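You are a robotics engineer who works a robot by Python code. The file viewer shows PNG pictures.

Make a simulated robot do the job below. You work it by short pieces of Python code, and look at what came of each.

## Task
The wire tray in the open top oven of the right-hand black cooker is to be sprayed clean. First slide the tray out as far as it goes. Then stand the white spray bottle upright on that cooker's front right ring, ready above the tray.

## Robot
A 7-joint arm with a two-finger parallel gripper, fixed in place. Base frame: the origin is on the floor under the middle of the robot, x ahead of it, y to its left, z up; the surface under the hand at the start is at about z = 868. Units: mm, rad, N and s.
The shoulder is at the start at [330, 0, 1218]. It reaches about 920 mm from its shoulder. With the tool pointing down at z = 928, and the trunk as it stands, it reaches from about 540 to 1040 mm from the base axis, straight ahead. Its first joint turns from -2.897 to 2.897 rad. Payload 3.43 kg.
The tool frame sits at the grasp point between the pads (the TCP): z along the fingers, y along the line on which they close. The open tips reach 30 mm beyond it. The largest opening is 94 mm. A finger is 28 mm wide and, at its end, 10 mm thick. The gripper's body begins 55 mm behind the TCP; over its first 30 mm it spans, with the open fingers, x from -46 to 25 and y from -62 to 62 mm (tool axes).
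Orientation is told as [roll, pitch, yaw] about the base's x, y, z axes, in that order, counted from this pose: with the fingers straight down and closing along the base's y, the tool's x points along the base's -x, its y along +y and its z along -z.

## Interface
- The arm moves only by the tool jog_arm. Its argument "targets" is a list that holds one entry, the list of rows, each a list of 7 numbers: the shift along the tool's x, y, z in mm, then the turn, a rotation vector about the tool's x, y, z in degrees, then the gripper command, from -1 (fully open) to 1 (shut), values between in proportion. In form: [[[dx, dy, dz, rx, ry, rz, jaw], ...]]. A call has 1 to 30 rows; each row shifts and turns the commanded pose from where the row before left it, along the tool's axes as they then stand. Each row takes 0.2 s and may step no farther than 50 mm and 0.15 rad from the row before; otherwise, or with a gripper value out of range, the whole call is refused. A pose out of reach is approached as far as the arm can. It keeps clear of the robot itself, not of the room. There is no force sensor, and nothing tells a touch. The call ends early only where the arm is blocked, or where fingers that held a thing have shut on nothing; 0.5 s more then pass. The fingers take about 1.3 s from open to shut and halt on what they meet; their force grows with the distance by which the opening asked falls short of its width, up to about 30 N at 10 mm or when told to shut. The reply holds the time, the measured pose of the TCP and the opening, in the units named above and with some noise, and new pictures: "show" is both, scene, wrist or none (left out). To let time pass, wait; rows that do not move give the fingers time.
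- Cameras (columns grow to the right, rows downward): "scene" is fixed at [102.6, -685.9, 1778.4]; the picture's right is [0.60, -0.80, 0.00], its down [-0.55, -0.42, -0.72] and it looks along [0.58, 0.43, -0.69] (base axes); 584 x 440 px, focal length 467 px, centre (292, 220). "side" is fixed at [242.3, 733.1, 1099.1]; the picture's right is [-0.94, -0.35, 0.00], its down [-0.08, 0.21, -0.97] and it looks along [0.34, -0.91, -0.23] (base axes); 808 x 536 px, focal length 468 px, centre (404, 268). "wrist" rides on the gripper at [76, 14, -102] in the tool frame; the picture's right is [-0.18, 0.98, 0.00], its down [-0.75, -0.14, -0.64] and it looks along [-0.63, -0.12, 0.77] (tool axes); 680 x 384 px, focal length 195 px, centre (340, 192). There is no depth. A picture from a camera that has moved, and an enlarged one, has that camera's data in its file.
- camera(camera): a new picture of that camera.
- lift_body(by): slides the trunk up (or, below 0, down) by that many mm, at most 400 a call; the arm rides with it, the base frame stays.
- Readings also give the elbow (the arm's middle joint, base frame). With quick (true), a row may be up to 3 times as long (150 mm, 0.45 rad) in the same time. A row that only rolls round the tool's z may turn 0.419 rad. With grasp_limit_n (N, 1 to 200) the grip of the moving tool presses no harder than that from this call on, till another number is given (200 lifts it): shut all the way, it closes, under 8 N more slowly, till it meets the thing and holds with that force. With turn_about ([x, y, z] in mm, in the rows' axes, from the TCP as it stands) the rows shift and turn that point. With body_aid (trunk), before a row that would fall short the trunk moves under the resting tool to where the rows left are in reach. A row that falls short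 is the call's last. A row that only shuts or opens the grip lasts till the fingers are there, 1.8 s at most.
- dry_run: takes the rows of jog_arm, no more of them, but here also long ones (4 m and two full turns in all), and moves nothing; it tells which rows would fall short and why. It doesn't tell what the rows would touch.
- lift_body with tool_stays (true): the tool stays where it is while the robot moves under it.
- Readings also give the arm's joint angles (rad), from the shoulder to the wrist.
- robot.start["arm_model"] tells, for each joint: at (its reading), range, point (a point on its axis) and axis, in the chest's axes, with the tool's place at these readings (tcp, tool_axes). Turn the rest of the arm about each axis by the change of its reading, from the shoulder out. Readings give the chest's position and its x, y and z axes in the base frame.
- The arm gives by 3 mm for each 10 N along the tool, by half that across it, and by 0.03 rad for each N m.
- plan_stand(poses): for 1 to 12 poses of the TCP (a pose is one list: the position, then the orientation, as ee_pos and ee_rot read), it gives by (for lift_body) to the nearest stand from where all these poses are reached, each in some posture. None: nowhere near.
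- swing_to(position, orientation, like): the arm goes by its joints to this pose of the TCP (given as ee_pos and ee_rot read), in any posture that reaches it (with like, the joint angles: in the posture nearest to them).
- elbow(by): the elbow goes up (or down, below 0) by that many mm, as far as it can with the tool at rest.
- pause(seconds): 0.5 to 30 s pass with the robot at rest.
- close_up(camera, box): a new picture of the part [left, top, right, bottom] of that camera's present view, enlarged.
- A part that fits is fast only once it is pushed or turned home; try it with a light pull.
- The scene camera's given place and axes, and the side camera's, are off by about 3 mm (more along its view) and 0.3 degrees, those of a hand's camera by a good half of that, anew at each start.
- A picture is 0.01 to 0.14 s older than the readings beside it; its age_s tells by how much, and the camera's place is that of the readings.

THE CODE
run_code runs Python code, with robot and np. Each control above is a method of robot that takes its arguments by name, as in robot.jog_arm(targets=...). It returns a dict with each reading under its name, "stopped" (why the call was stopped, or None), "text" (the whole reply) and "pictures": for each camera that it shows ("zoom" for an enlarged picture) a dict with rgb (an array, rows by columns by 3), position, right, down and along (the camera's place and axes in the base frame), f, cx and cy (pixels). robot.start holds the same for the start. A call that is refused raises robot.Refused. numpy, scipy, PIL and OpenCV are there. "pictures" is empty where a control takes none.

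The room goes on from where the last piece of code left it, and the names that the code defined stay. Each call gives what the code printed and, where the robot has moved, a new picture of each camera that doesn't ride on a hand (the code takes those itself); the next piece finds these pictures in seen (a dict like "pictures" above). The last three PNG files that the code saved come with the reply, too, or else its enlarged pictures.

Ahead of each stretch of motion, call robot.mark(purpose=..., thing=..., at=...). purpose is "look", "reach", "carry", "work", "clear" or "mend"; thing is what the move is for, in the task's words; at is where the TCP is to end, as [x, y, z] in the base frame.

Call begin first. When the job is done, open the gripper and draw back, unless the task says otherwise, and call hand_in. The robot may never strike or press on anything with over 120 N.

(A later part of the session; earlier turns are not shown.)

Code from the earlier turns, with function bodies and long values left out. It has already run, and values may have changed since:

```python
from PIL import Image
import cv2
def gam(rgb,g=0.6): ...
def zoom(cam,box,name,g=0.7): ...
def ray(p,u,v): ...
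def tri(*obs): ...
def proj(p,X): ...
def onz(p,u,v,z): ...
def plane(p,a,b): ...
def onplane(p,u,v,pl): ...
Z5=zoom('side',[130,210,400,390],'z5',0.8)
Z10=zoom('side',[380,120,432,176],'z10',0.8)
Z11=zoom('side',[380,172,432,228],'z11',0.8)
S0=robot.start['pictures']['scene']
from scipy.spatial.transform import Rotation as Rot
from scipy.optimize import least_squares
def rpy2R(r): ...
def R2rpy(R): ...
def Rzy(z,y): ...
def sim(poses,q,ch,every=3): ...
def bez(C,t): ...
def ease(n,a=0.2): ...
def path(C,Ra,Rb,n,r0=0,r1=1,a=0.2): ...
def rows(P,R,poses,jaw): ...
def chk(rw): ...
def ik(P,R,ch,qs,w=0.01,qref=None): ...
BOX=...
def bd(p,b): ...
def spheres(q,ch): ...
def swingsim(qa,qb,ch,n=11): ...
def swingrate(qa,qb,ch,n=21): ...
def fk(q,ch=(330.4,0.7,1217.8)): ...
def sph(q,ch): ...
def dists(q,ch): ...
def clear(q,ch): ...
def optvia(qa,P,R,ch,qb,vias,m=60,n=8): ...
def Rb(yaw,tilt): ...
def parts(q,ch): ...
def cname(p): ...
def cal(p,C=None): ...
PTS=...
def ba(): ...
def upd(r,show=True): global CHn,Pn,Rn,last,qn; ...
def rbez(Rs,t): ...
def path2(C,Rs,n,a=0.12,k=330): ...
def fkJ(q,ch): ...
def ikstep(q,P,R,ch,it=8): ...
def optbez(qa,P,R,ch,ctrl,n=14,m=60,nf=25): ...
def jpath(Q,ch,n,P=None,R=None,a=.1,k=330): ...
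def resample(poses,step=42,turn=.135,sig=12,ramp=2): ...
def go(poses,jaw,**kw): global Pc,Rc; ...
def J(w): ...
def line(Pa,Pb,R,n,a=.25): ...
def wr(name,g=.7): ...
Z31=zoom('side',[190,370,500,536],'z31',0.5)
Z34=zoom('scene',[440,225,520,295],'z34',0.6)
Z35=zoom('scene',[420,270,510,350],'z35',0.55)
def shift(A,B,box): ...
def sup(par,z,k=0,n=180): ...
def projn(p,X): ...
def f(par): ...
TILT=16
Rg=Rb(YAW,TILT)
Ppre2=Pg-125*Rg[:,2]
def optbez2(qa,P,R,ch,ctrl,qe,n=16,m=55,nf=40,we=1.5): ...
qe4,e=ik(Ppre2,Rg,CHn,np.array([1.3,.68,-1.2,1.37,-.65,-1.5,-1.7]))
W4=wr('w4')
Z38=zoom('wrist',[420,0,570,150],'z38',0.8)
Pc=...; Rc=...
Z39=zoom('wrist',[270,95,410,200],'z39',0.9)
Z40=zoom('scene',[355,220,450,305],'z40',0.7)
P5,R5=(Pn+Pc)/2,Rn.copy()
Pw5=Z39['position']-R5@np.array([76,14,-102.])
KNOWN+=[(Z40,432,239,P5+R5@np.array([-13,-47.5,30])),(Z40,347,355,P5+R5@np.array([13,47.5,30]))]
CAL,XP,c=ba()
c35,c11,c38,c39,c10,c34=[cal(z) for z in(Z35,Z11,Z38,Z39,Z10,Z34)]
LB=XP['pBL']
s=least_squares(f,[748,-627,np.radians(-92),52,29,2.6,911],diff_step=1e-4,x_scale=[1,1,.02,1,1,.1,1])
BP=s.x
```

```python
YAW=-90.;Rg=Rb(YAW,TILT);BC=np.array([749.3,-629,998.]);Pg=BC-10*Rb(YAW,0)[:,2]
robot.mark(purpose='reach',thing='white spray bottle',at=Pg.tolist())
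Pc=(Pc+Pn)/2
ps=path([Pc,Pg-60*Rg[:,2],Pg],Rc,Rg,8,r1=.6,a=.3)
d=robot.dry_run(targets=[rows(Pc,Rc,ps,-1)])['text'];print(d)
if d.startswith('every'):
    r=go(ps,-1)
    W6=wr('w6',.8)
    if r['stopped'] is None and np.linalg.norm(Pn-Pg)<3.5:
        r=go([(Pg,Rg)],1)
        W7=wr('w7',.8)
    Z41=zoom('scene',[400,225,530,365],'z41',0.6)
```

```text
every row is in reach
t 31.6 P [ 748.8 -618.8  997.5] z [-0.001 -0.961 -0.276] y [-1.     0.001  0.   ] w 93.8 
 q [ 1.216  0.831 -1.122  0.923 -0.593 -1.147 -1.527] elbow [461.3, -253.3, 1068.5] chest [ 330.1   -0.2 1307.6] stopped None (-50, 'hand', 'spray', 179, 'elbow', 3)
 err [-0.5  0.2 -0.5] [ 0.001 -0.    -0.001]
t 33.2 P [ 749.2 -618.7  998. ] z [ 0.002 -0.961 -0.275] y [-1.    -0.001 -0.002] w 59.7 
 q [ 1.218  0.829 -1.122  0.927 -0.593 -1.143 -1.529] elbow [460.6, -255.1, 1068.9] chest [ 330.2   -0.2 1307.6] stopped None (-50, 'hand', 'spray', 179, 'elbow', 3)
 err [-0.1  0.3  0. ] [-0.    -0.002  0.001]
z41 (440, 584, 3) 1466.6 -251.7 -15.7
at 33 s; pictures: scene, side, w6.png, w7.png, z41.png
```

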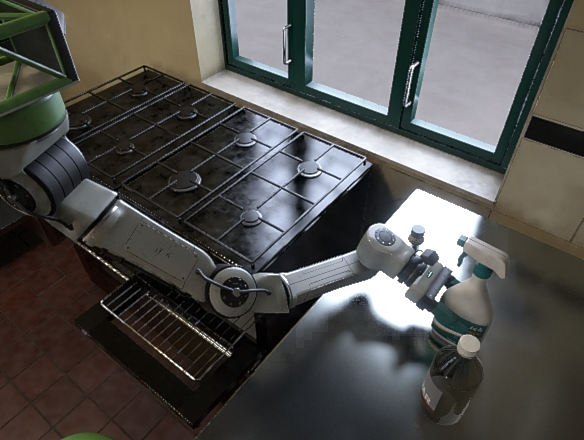

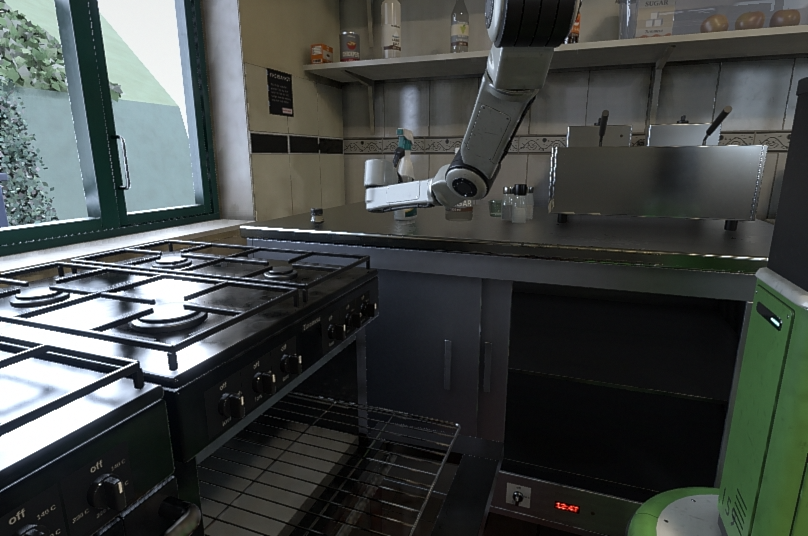

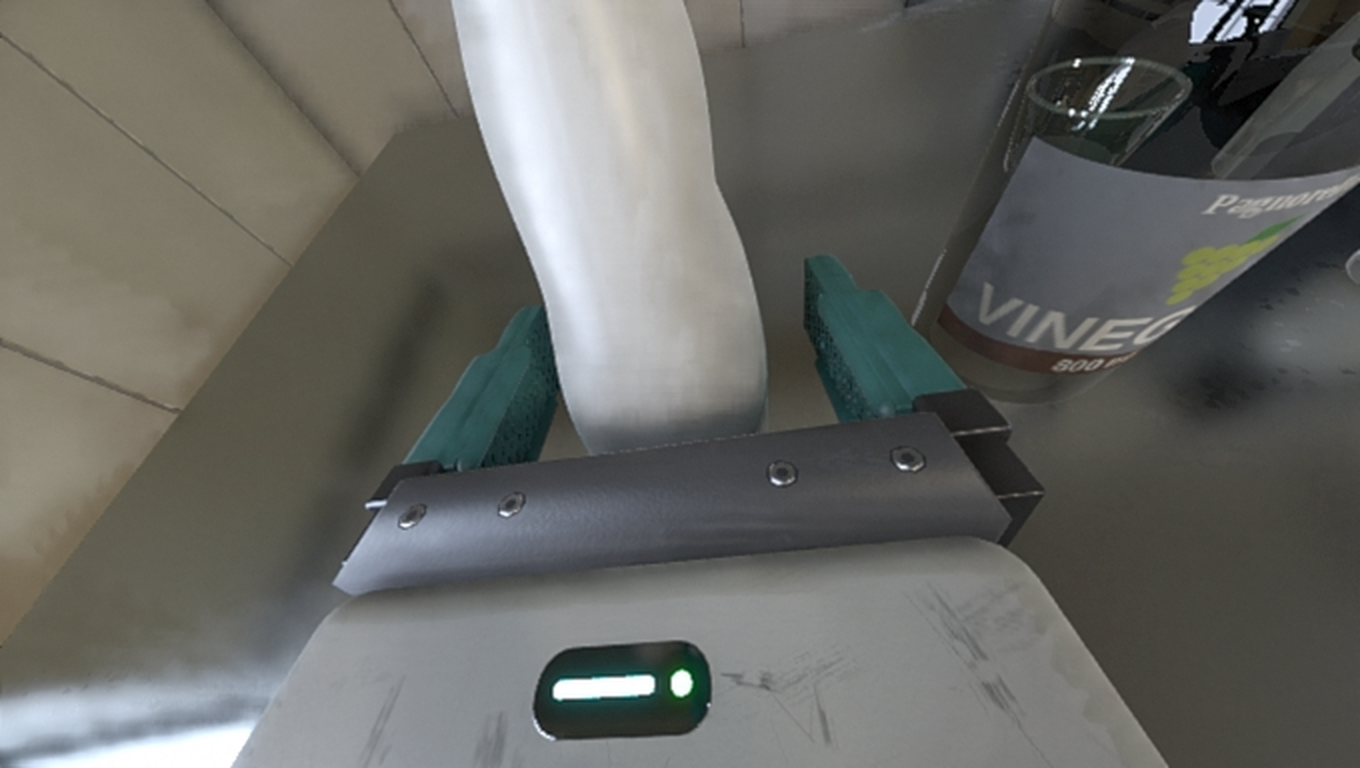

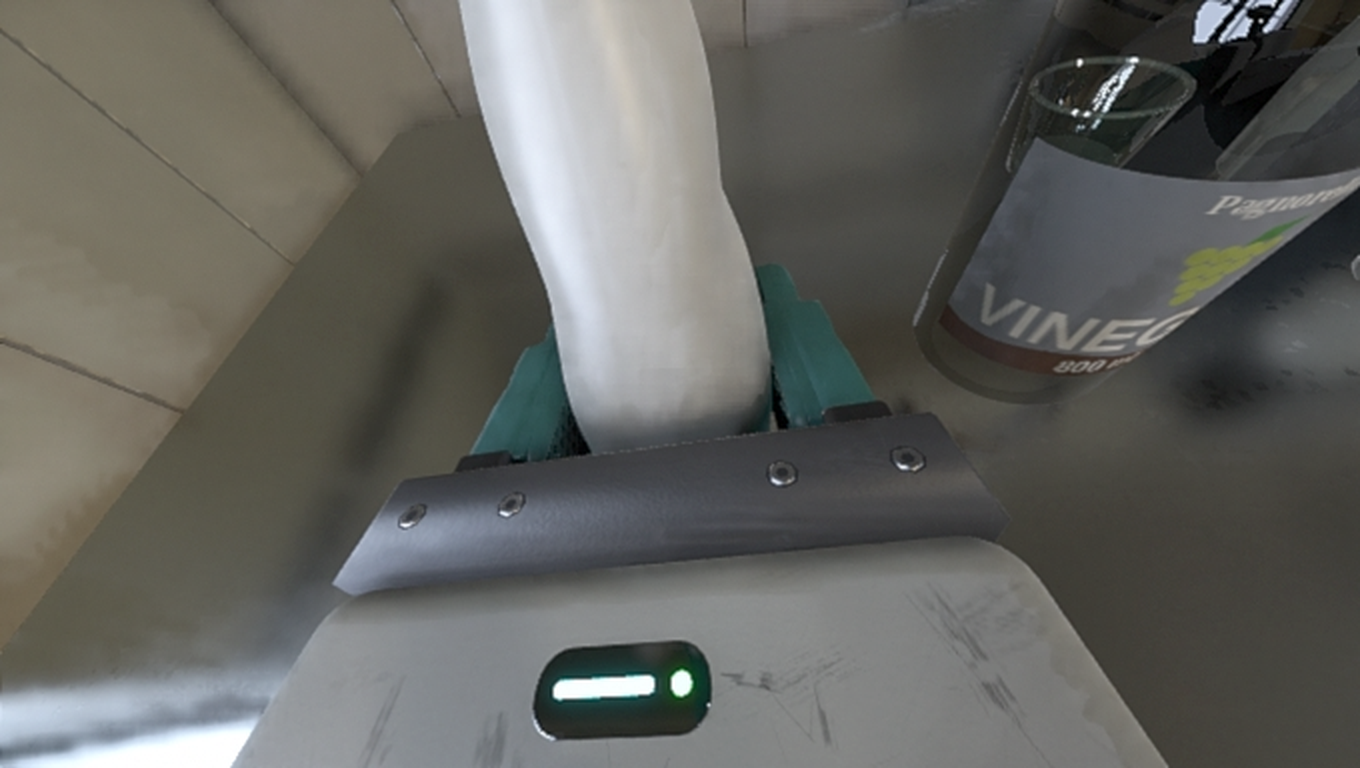

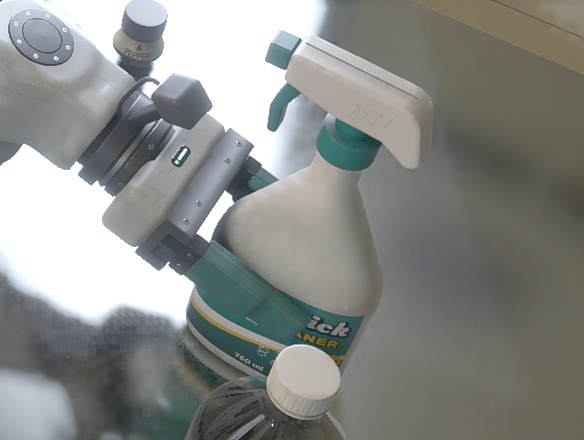

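```python
RING=np.array([785.3,-19.0,897.6]);base_t=Rg.T@(np.array([749.3,-629,909.5])-Pg);print(base_t)
BOX.pop('spray')
Rp=Rb(-45,TILT);Pp=RING-Rp@base_t;print(Pp)
Ph=Pp+[0,0,18]
way=[(Pg,Rg),(Pg+[0,3,30],Rg),(Pg+[0,40,55],Rg),(np.array([760,-400,1062.]),Rb(-78,TILT)),(np.array([772,-180,1056.]),Rb(-57,TILT)),(Pp+[0,-35,58],Rb(-46,TILT)),(Pp+[0,0,38],Rp),(Ph,Rp)]
PS=resample(way,step=34,sig=5,ramp=6);rw=rows(Pc,Rc,PS+[(Pp,Rp),(Pp-100*Rp[:,2],Rp)],1);chk(rw[:-2]);print(robot.dry_run(targets=[rw])['text'])
q=qn
for i,(P,R) in enumerate(PS+[(Pp,Rp),(Pp-50*Rp[:,2],Rp),(Pp-100*Rp[:,2],Rp),(Pp-150*Rp[:,2],Rp)]):
    q=ikstep(q,P,R,CHn);print(i,P.round(0),q.round(2),fk(q,CHn)[2][3].round(0),sph(q,CHn)[0][8].round(0),clear(q,CHn))
```

```text
[-82.315   0.     34.007]
[778.229 -11.929 986.1  ]
26 max step 33.1 max turn 0.055
every row is in reach
0 [ 749. -619. 1001.] [ 1.22  0.83 -1.12  0.93 -0.59 -1.15 -1.54] [ 460. -256. 1070.] [ 747. -404.  995.] (28, 'fore', 'counter', 179, 'elbow', 3)
1 [ 749. -618. 1009.] [ 1.22  0.83 -1.12  0.96 -0.59 -1.17 -1.56] [ 459. -257. 1070.] [ 749. -403. 1003.] (36, 'fore', 'counter', 179, 'elbow', 3)
2 [ 749. -615. 1022.] [ 1.23  0.83 -1.11  1.01 -0.58 -1.19 -1.6 ] [ 456. -259. 1071.] [ 751. -400. 1017.] (50, 'fore', 'counter', 179, 'elbow', 3)
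3 [ 749. -602. 1037.] [ 1.25  0.82 -1.1   1.09 -0.57 -1.25 -1.65] [ 452. -257. 1067.] [ 754. -387. 1031.] (52, 'tip', 'vinegar', 180, 'elbow', 3)
4 [ 749. -581. 1050.] [ 1.26  0.79 -1.1   1.2  -0.58 -1.31 -1.69] [ 446. -252. 1059.] [ 757. -366. 1045.] (57, 'tip', 'vinegar', 181, 'elbow', 3)
5 [ 751. -551. 1054.] [ 1.28  0.74 -1.11  1.32 -0.6  -1.36 -1.74] [ 437. -242. 1046.] [ 755. -336. 1050.] (70, 'fore', 'counter', 182, 'elbow', 3)
6 [ 753. -518. 1056.] [ 1.3   0.69 -1.14  1.43 -0.63 -1.4  -1.78] [ 429. -230. 1032.] [ 751. -303. 1052.] (71, 'fore', 'counter', 184, 'elbow', 3)
7 [ 755. -485. 1058.] [ 1.31  0.64 -1.17  1.53 -0.66 -1.43 -1.82] [ 423. -217. 1019.] [ 748. -271. 1054.] (77, 'fore', 'counter', 187, 'elbow', 3)
8 [ 757. -452. 1059.] [ 1.32  0.59 -1.2   1.61 -0.69 -1.46 -1.86] [ 418. -204. 1008.] [ 743. -238. 1056.] (83, 'elbow', 'counter', 189, 'elbow', 3)
9 [ 759. -419. 1061.] [ 1.33  0.55 -1.23  1.69 -0.72 -1.49 -1.89] [ 414. -190.  998.] [ 739. -205. 1059.] (77, 'fore', 'cooker top', 191, 'elbow', 3)
10 [ 761. -386. 1062.] [ 1.33  0.5  -1.26  1.76 -0.75 -1.5  -1.92] [ 410. -176.  989.] [ 733. -173. 1060.] (68, 'fore', 'cooker top', 193, 'elbow', 3)
11 [ 763. -353. 1061.] [ 1.34  0.46 -1.31  1.83 -0.78 -1.5  -1.95] [ 404. -160.  979.] [ 725. -142. 1060.] (64, 'fore', 'cooker top', 196, 'elbow', 3)
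12 [ 764. -320. 1060.] [ 1.35  0.41 -1.35  1.89 -0.81 -1.5  -1.98] [ 400. -144.  971.] [ 717. -111. 1059.] (63, 'fore', 'cooker top', 200, 'elbow', 3)
13 [ 766. -287. 1059.] [ 1.36  0.36 -1.4   1.93 -0.84 -1.5  -2.01] [ 396. -127.  963.] [ 709.  -80. 1059.] (63, 'fore', 'cooker top', 203, 'elbow', 3)
14 [ 768. -254. 1058.] [ 1.36  0.32 -1.45  1.98 -0.88 -1.49 -2.04] [ 392. -110.  957.] [ 701.  -50. 1059.] (63, 'fore', 'cooker top', 206, 'elbow', 3)
15 [ 770. -221. 1057.] [ 1.36  0.28 -1.5   2.01 -0.91 -1.49 -2.06] [388. -94. 952.] [ 693.  -21. 1059.] (64, 'fore', 'cooker top', 210, 'elbow', 3)
16 [ 772. -188. 1056.] [ 1.36  0.24 -1.56  2.03 -0.95 -1.48 -2.07] [385. -78. 947.] [ 685.    8. 1058.] (66, 'fore', 'cooker top', 213, 'elbow', 3)
17 [ 773. -155. 1054.] [ 1.36  0.2  -1.61  2.05 -0.98 -1.47 -2.08] [382. -63. 944.] [ 677.   37. 1056.] (67, 'fore', 'cooker top', 217, 'elbow', 3)
18 [ 775. -122. 1051.] [ 1.35  0.17 -1.66  2.05 -1.02 -1.47 -2.08] [379. -49. 942.] [ 670.   65. 1053.] (68, 'fore', 'cooker top', 219, 'elbow', 3)
19 [ 776.  -90. 1048.] [ 1.32  0.14 -1.7   2.04 -1.05 -1.47 -2.08] [378. -37. 940.] [ 662.   93. 1050.] (67, 'fore', 'cooker top', 221, 'elbow', 3)
20 [ 778.  -59. 1045.] [ 1.26  0.12 -1.7   2.03 -1.07 -1.47 -2.07] [378. -28. 939.] [ 655.  117. 1047.] (66, 'fore', 'cooker top', 220, 'hand', 3)
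21 [ 778.  -36. 1037.] [ 1.22  0.11 -1.71  2.01 -1.1  -1.47 -2.04] [376. -20. 938.] [ 651.  137. 1039.] (61, 'fore', 'cooker top', 222, 'elbow', 3)
22 [ 778.  -20. 1027.] [ 1.23  0.09 -1.74  1.97 -1.13 -1.47 -2.01] [374. -13. 938.] [ 647.  151. 1027.] (54, 'fore', 'cooker top', 223, 'elbow', 3)
23 [ 778.  -13. 1015.] [ 1.29  0.11 -1.83  1.94 -1.13 -1.48 -1.96] [373. -19. 938.] [ 645.  155. 1014.] (46, 'fore', 'cooker top', 223, 'elbow', 3)
24 [ 778.  -12. 1007.] [ 1.31  0.13 -1.88  1.93 -1.12 -1.5  -1.92] [375. -28. 939.] [ 643.  155. 1005.] (41, 'fore', 'cooker top', 222, 'elbow', 3)
25 [ 778.  -12. 1004.] [ 1.31  0.14 -1.89  1.92 -1.11 -1.5  -1.91] [375. -31. 939.] [ 642.  154. 1002.] (39, 'fore', 'cooker top', 222, 'elbow', 3)
26 [778. -12. 986.] [ 1.35  0.19 -1.96  1.89 -1.09 -1.52 -1.83] [376. -46. 941.] [639. 151. 983.] (29, 'fore', 'cooker top', 220, 'elbow', 3)
27 [ 744.   22. 1000.] [ 1.36  0.19 -2.1   1.95 -1.14 -1.66 -1.84] [372. -43. 940.] [605. 186. 997.] (46, 'fore', 'cooker top', 221, 'elbow', 3)
28 [ 710.   56. 1014.] [ 1.33  0.16 -2.19  2.   -1.2  -1.77 -1.86] [369. -31. 938.] [ 572.  221. 1011.] (67, 'hand', 'cooker top', 211, 'hand', 3)
29 [ 676.   90. 1027.] [ 1.29  0.11 -2.24  2.03 -1.29 -1.87 -1.9 ] [363. -10. 937.] [ 540.  256. 1025.] (80, 'hand', 'cooker top', 201, 'hand', 3)
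at 33 s; pictures: scene, side
```

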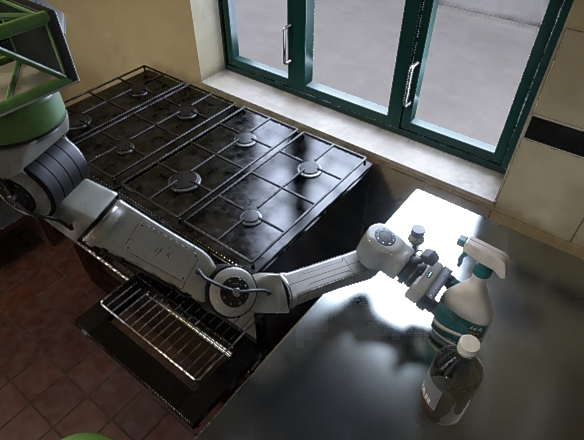

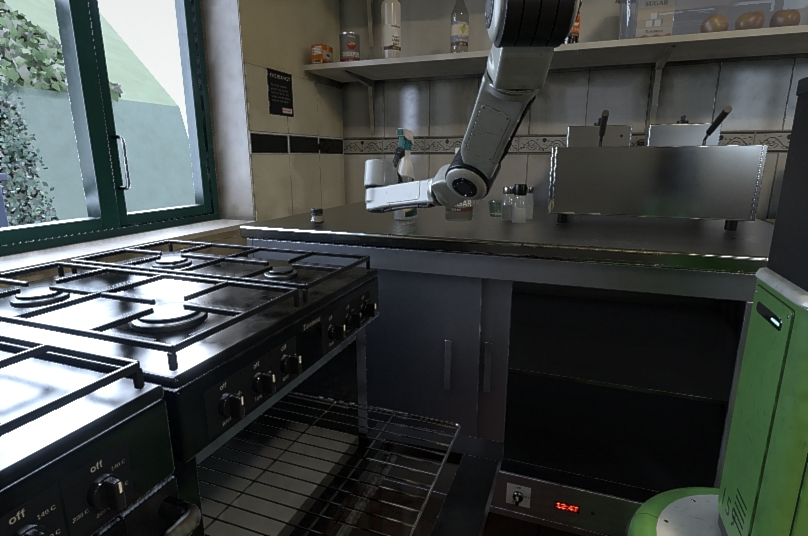

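```python
robot.mark(purpose='carry',thing='white spray bottle',at=Pp.tolist())
way[-1]=(Pp+[0,0,22],Rp);PS=resample(way,step=34,sig=5,ramp=6)
r=go(PS,1)
W8=wr('w8',.8)
Z42=zoom('scene',[190,80,310,240],'z42',0.7)
Z43=zoom('side',[200,90,360,300],'z43',0.7)
```

```text
t 39.1 P [ 776.8  -13.3 1007.2] z [ 0.677 -0.683 -0.274] y [-0.71  -0.705  0.004] w 59.7 
 q [ 1.264  0.168 -1.861  1.932 -1.098 -1.536 -1.908] elbow [378.2, -36.4, 940.1] chest [ 330.3   -0.1 1307.7] stopped None (41, 'fore', 'cooker top', 220, 'elbow', 3)
 err [-1.4 -1.4 -0.9] [-0.004  0.002 -0.004]
z42 (440, 584, 3) 1283.2 407.5 385.0
z43 (536, 808, 3) 1193.8 720.5 454.3
at 39 s; pictures: scene, side, w8.png, z42.png, z43.png
```

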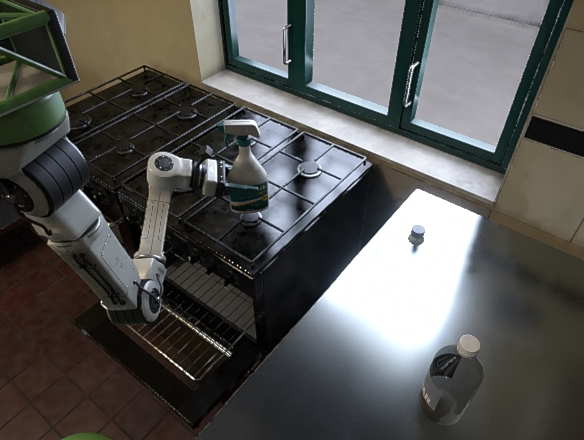

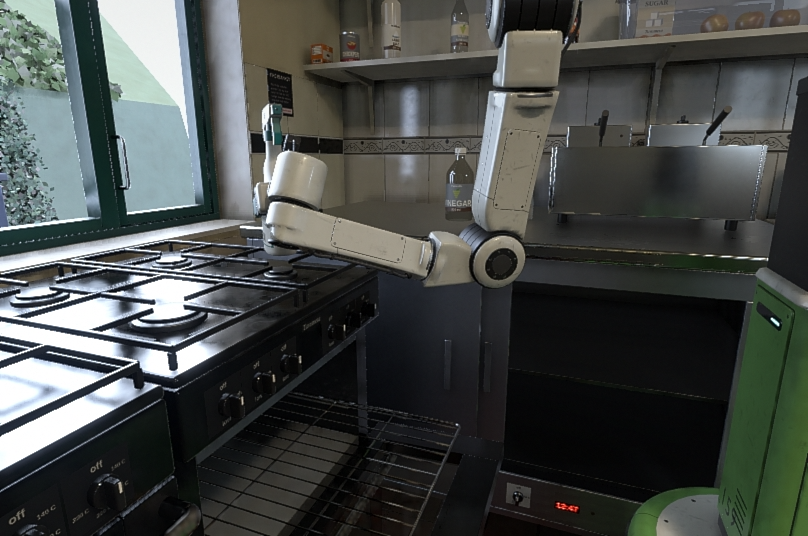

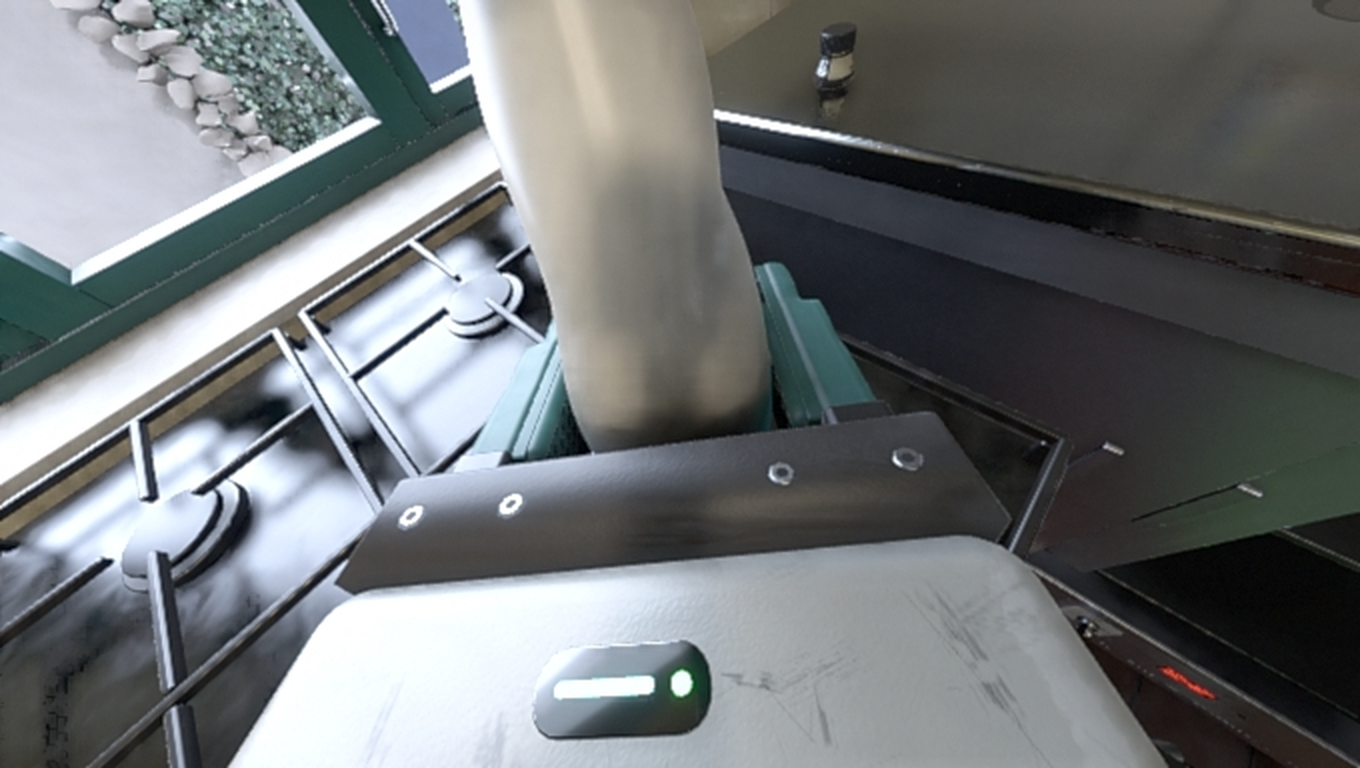

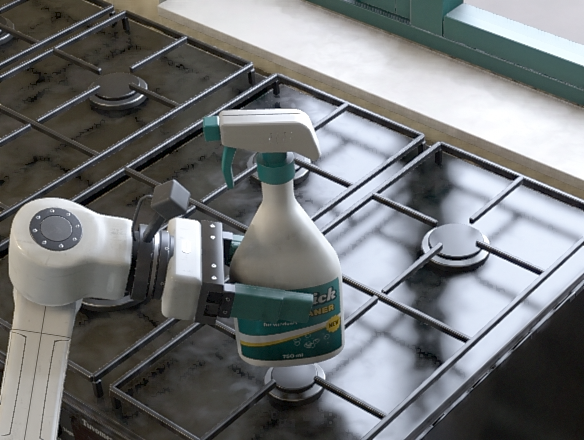

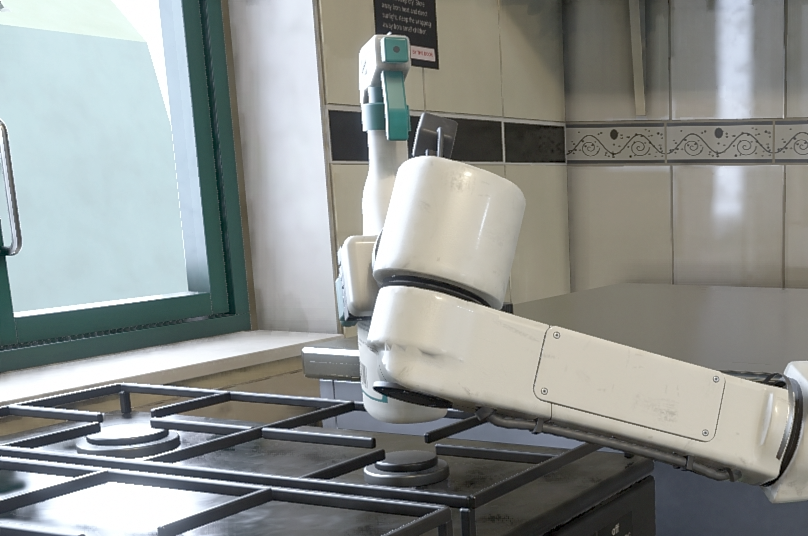

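```python
Z44=zoom('scene',[215,175,295,235],'z44',0.7)
Z45=zoom('side',[240,225,330,285],'z45',0.7)
def over(h,Zs,yaw=-45):
    par=[RING[0],RING[1],np.radians(yaw),*BP[3:6]]
    for nm,Z in Zs:
        p=cal(Z);im=cv2.resize(gam(Z['rgb'],.65),None,fx=2,fy=2,interpolation=cv2.INTER_CUBIC)
        for z,k,c in((RING[2]+h+1.6,3,(255,0,0)),(RING[2]+h+13.5,0,(255,255,0))):cv2.polylines(im,[(2*projn(p,sup(par,z,k))).round().astype(np.int32)],True,c,1)
        for n in('pf','pb','pr','pl'):cv2.circle(im,tuple(int(a) for a in (2*proj(p,XP[n])).round()),3,(0,255,0),-1)
        Image.fromarray(im).save(nm+'.png')
over(21,[('z44',Z44),('z45',Z45)])
```

```text
z44 (440, 584, 3) 3406.4 562.1 329.5
z45 (536, 808, 3) 4178.3 1467.1 384.1
at 39 s; pictures: z44.png, z45.png
```

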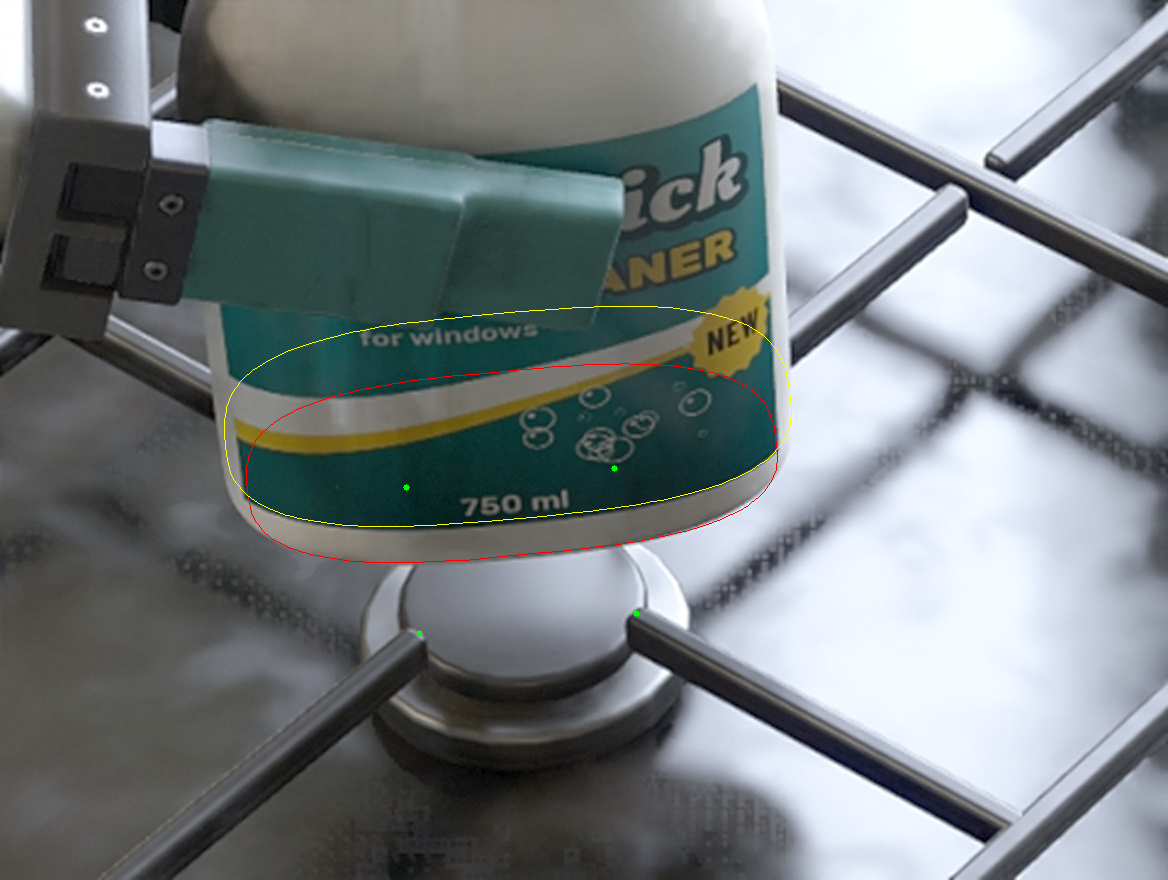

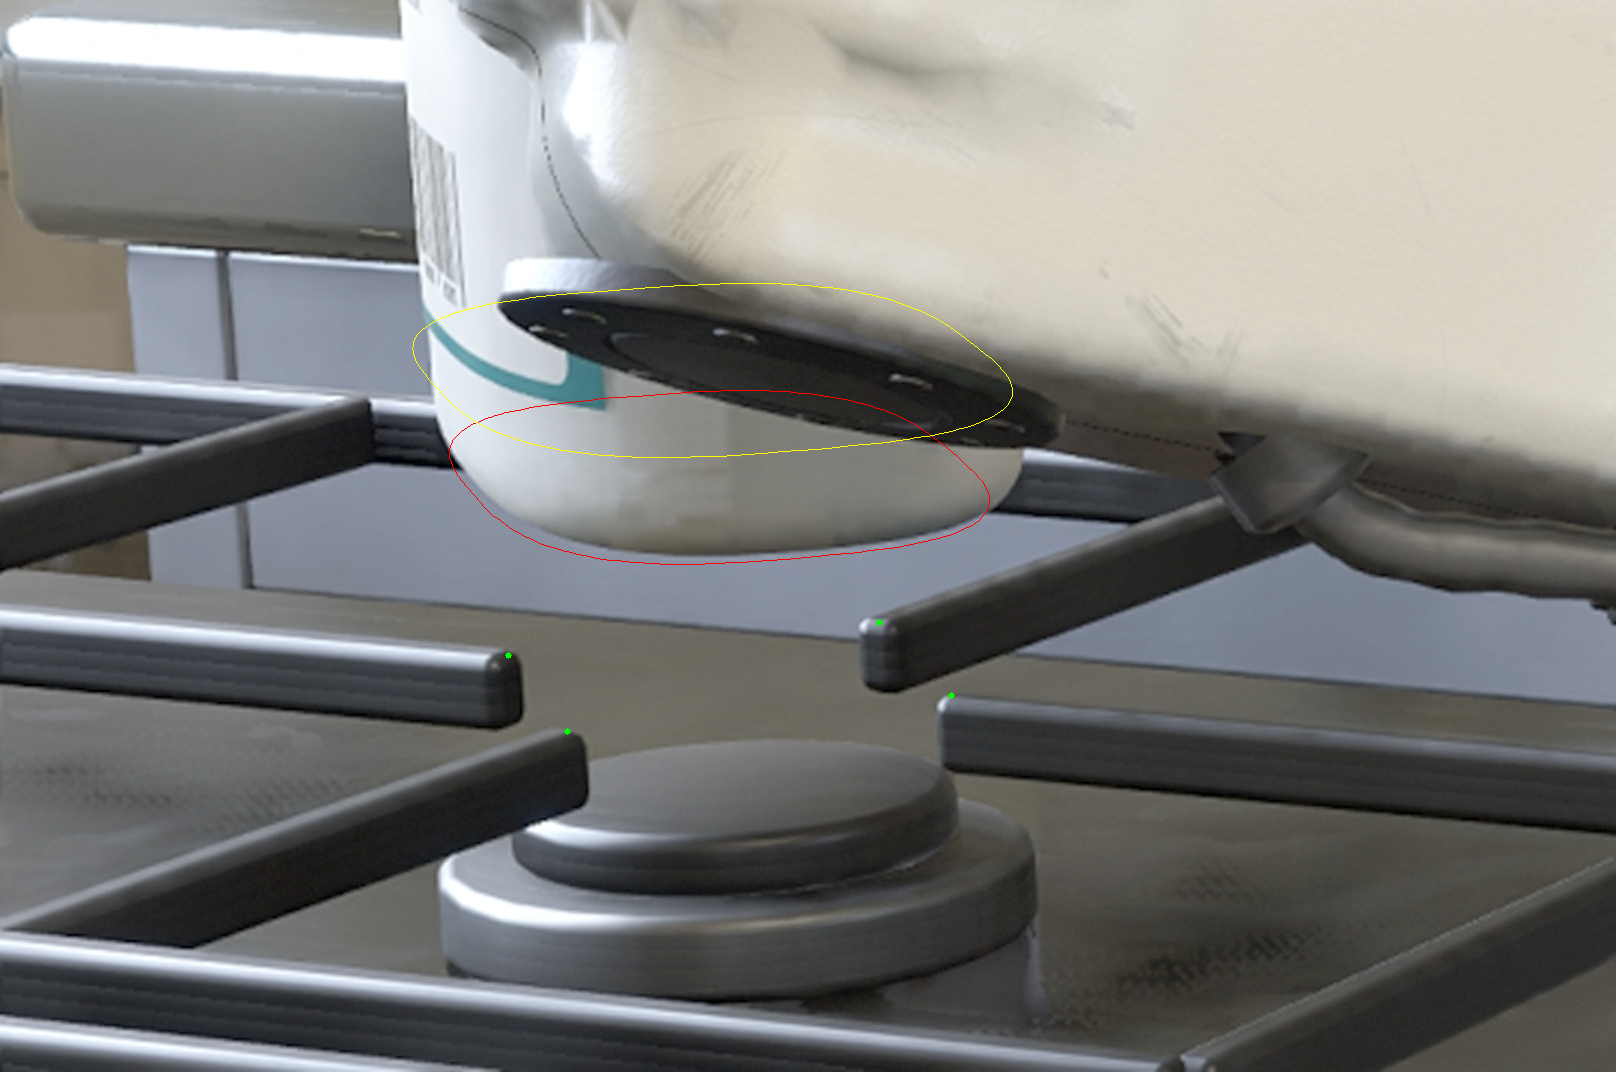

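```python
Pp2=Pp+[1.2,.5,-1.0]
robot.mark(purpose='carry',thing='white spray bottle',at=Pp2.tolist())
r=go([(Pp2+[0,0,h],Rp) for h in(18,12,7,3.5,1.5,0)],1)
Z46=zoom('scene',[215,175,295,235],'z46',0.7)
Z47=zoom('side',[240,225,330,285],'z47',0.7)
over(0,[('z46',Z46),('z47',Z47)])
```

```text
t 40.6 P [777.9 -12.9 986.9] z [ 0.676 -0.684 -0.273] y [-0.711 -0.704  0.002] w 59.7 
 q [ 1.307  0.209 -1.944  1.885 -1.082 -1.55  -1.82 ] elbow [381.0, -49.5, 942.6] chest [ 330.3   -0.1 1307.8] stopped None (28, 'fore', 'cooker top', 218, 'elbow', 3)
 err [-1.5 -1.5  1.8] [-0.003 -0.    -0.005]
z46 (440, 584, 3) 3406.4 562.1 329.5
z47 (536, 808, 3) 4178.3 1467.1 384.1
at 41 s; pictures: scene, side, z46.png, z47.png
```

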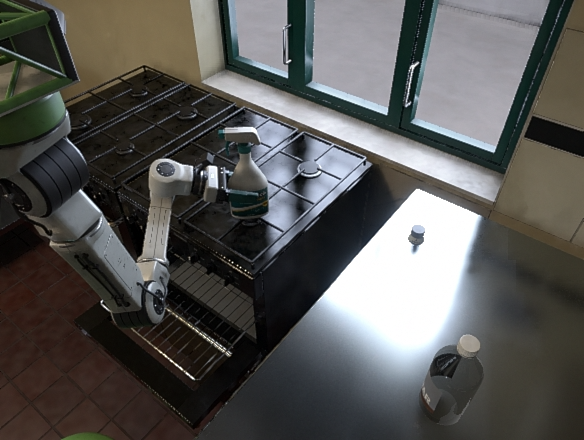

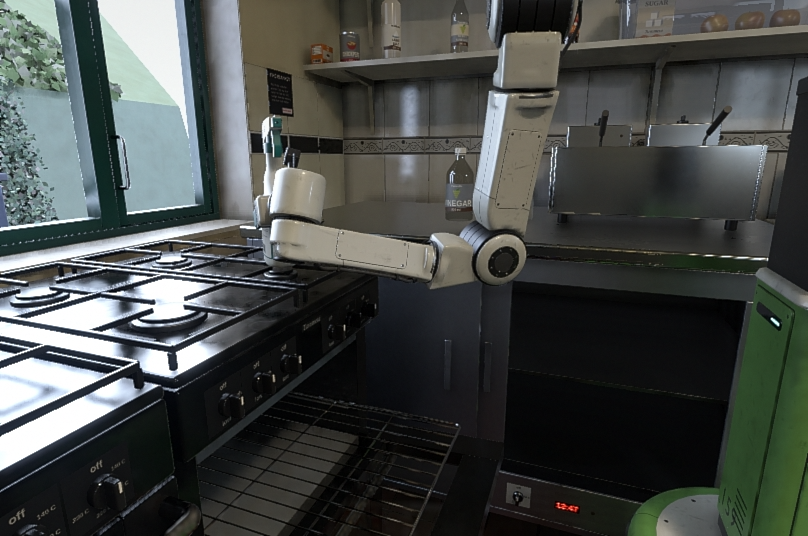

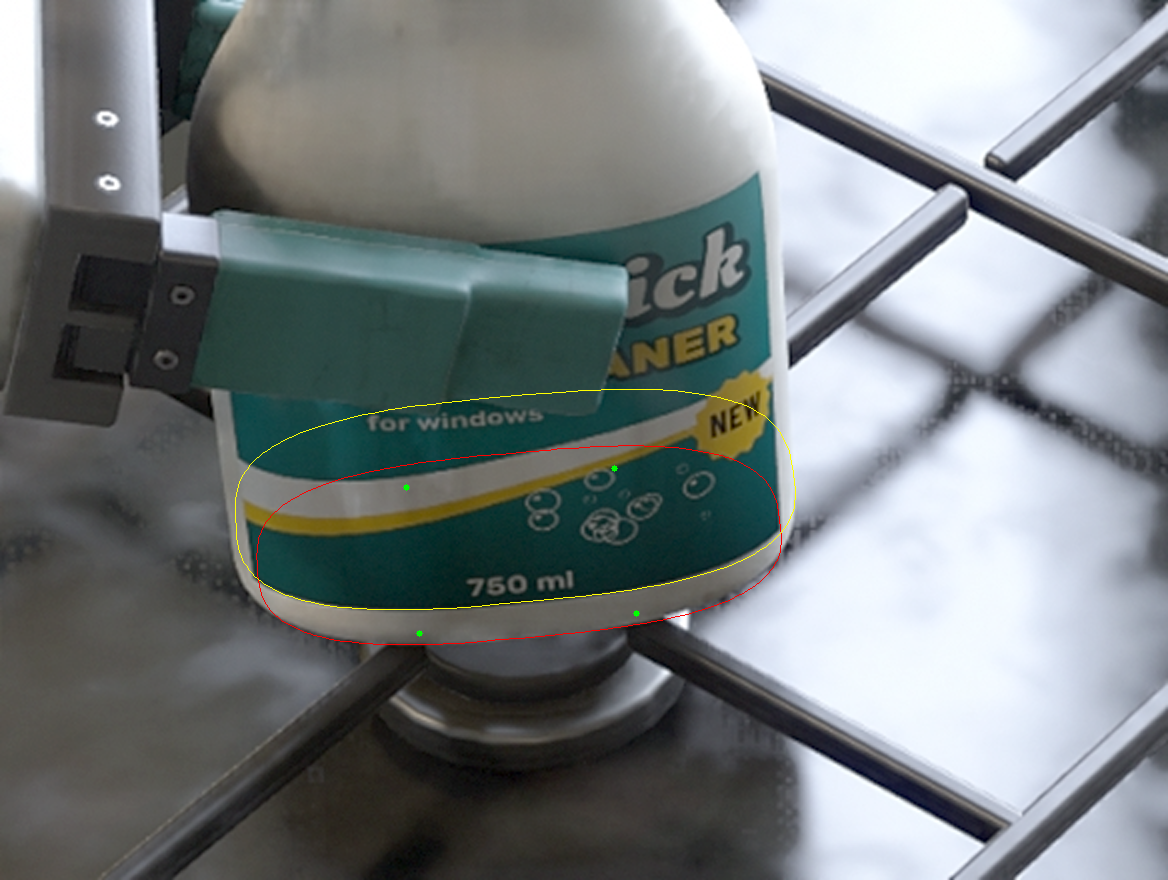

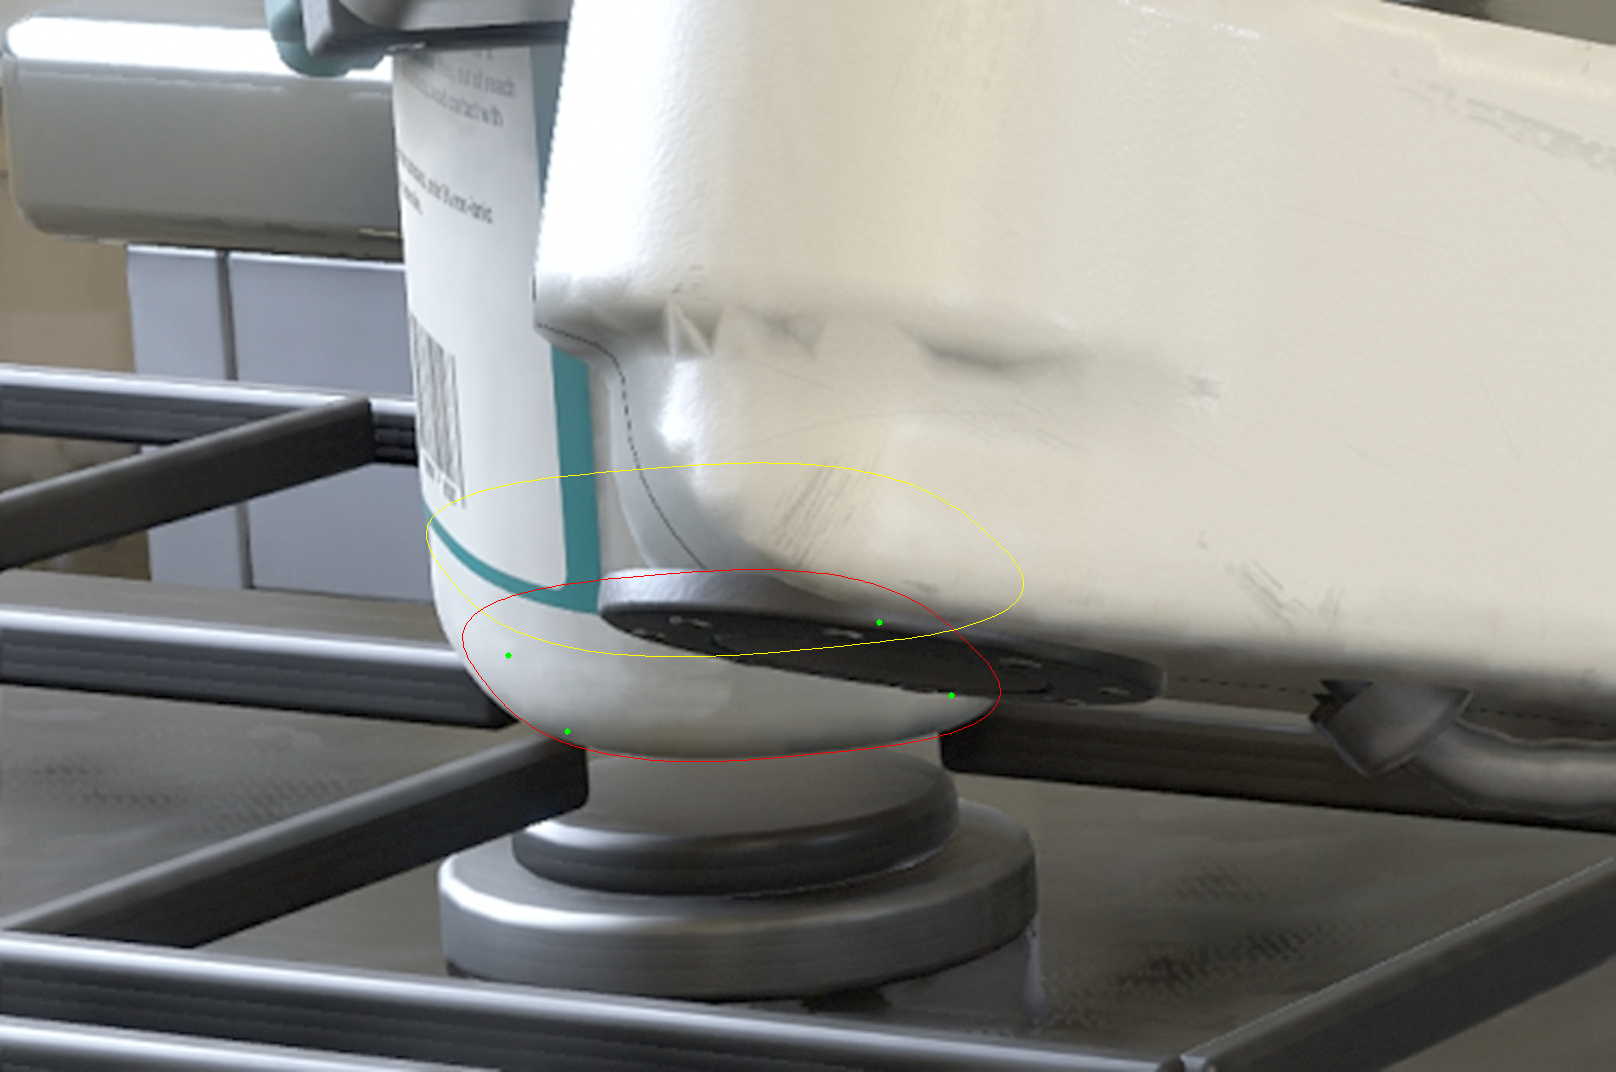

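```python
Z48=robot.close_up(camera='side',box=[240,105,310,175])['pictures']['zoom']
Pend=Pp2-125*Rp[:,2]+[0,0,20]
robot.mark(purpose='clear',thing='white spray bottle',at=Pend.tolist())
r=go([(Pc,Rp)],J(72))
Z49=zoom('side',[240,105,310,175],'z49',0.8)
print('head shift px',shift(Z48,Z49,(330,70,460,200)),'px per mm',Z49['f']/850)
W9=wr('w9',.8)
ps=path([Pc,Pc-70*Rp[:,2],Pend],Rp,Rp,8,a=.35);print(robot.dry_run(targets=[rows(Pc,Rc,ps,-1)])['text'])
```

```text
t 41.4 P [778.1 -12.8 986.6] z [ 0.678 -0.681 -0.275] y [-0.709 -0.706  0.001] w 72.0 
 q [ 1.306  0.208 -1.943  1.883 -1.08  -1.548 -1.819] elbow [381.0, -49.5, 942.6] chest [ 330.1   -0.1 1307.8] stopped None (28, 'fore', 'cooker top', 218, 'elbow', 3)
 err [-1.3 -1.4  1.5] [-0.001  0.    -0.002]
z49 (536, 808, 3) 3581.4 1391.8 1248.1
head shift px (1, 0, 1.0) px per mm 4.213411764705882
every row is in reach
at 41 s; pictures: scene, side, z49.png, w9.png
```

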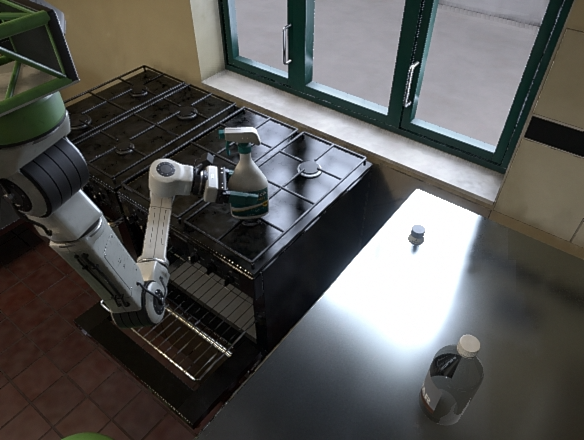

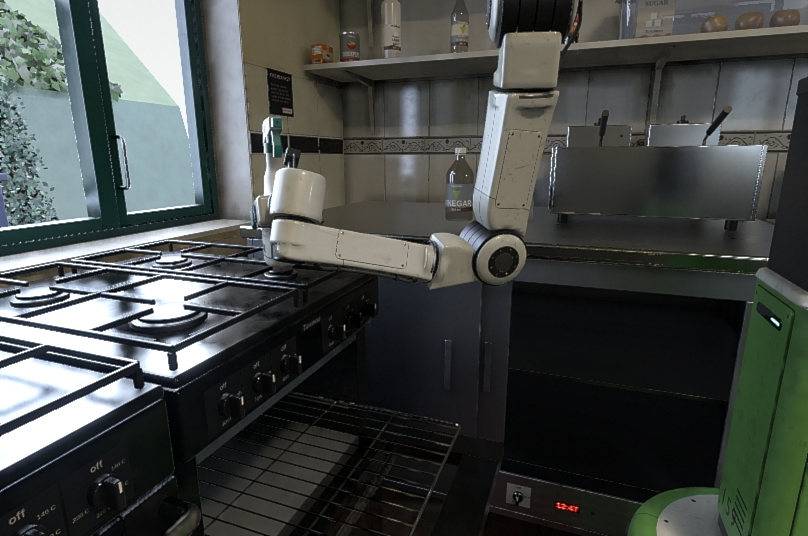

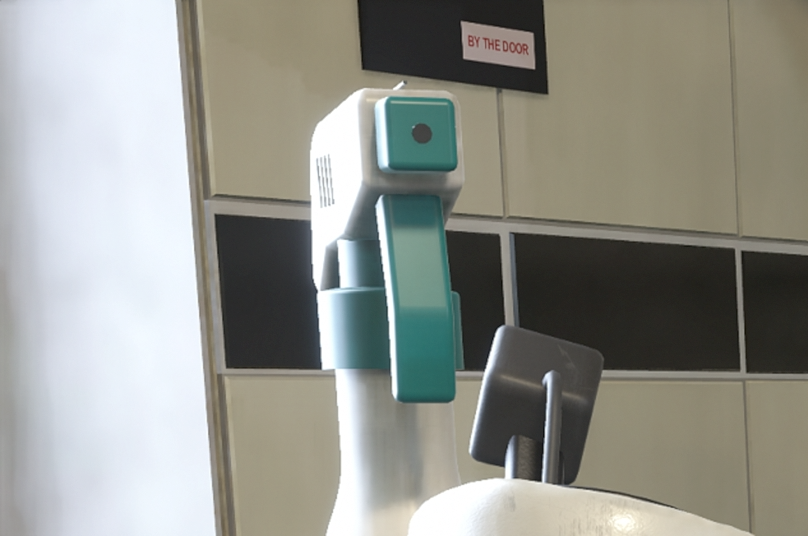

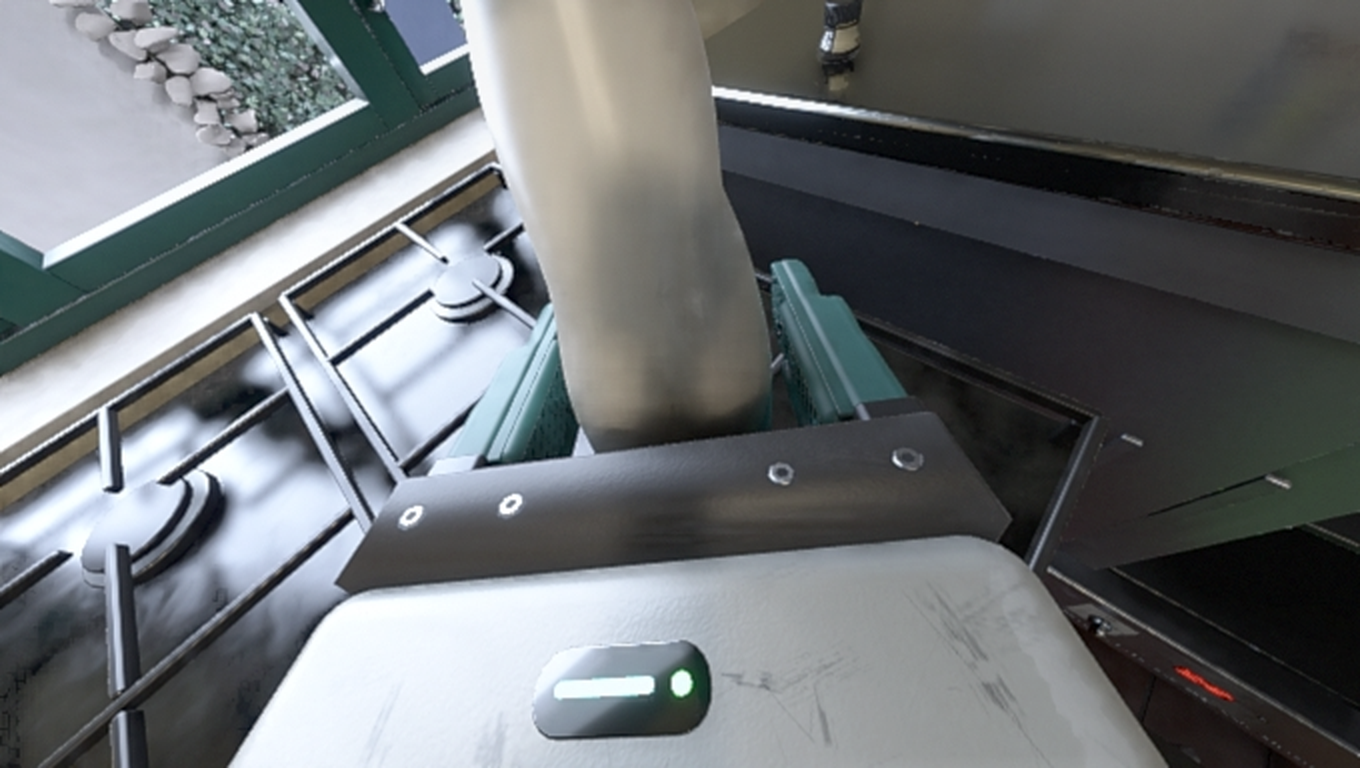

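```python
Pend=Pp2-160*Rp[:,2]+[0,0,25]
robot.mark(purpose='clear',thing='white spray bottle',at=Pend.tolist())
ps=path([Pc,Pc-90*Rp[:,2],Pend],Rp,Rp,9,a=.4);d=robot.dry_run(targets=[rows(Pc,Rc,ps,-1)])['text'];print(d)
if d.startswith('every'):r=go(ps,-1)
Z50=robot.close_up(camera='side',box=[190,370,500,536])['pictures']['zoom'];print('tray shift px',shift(Z31,Z50,(670,230,715,280)))
Image.fromarray(gam(Z50['rgb'],.5)).save('z50.png')
Z51=zoom('scene',[130,110,330,330],'z51',0.7)
W10=wr('w10',.8)
```

```text
every row is in reach
t 44.1 P [ 669.3   96.  1053.7] z [ 0.68  -0.68  -0.275] y [-0.707 -0.707  0.001] w 94.1 
 q [ 1.213  0.045 -2.149  2.07  -1.351 -1.847 -1.997] elbow [361.1, 13.6, 936.4] chest [ 329.4   -0.5 1306.6] stopped None (106, 'hand', 'cooker top', 187, 'hand', 3)
 err [-1.4 -1.3 -0.5] [-0.001  0.    -0.   ]
tray shift px (0, 0, 1.0)
z51 (440, 584, 3) 933.3 416.0 220.0
at 44 s; pictures: scene, side, z50.png, z51.png, w10.png
```

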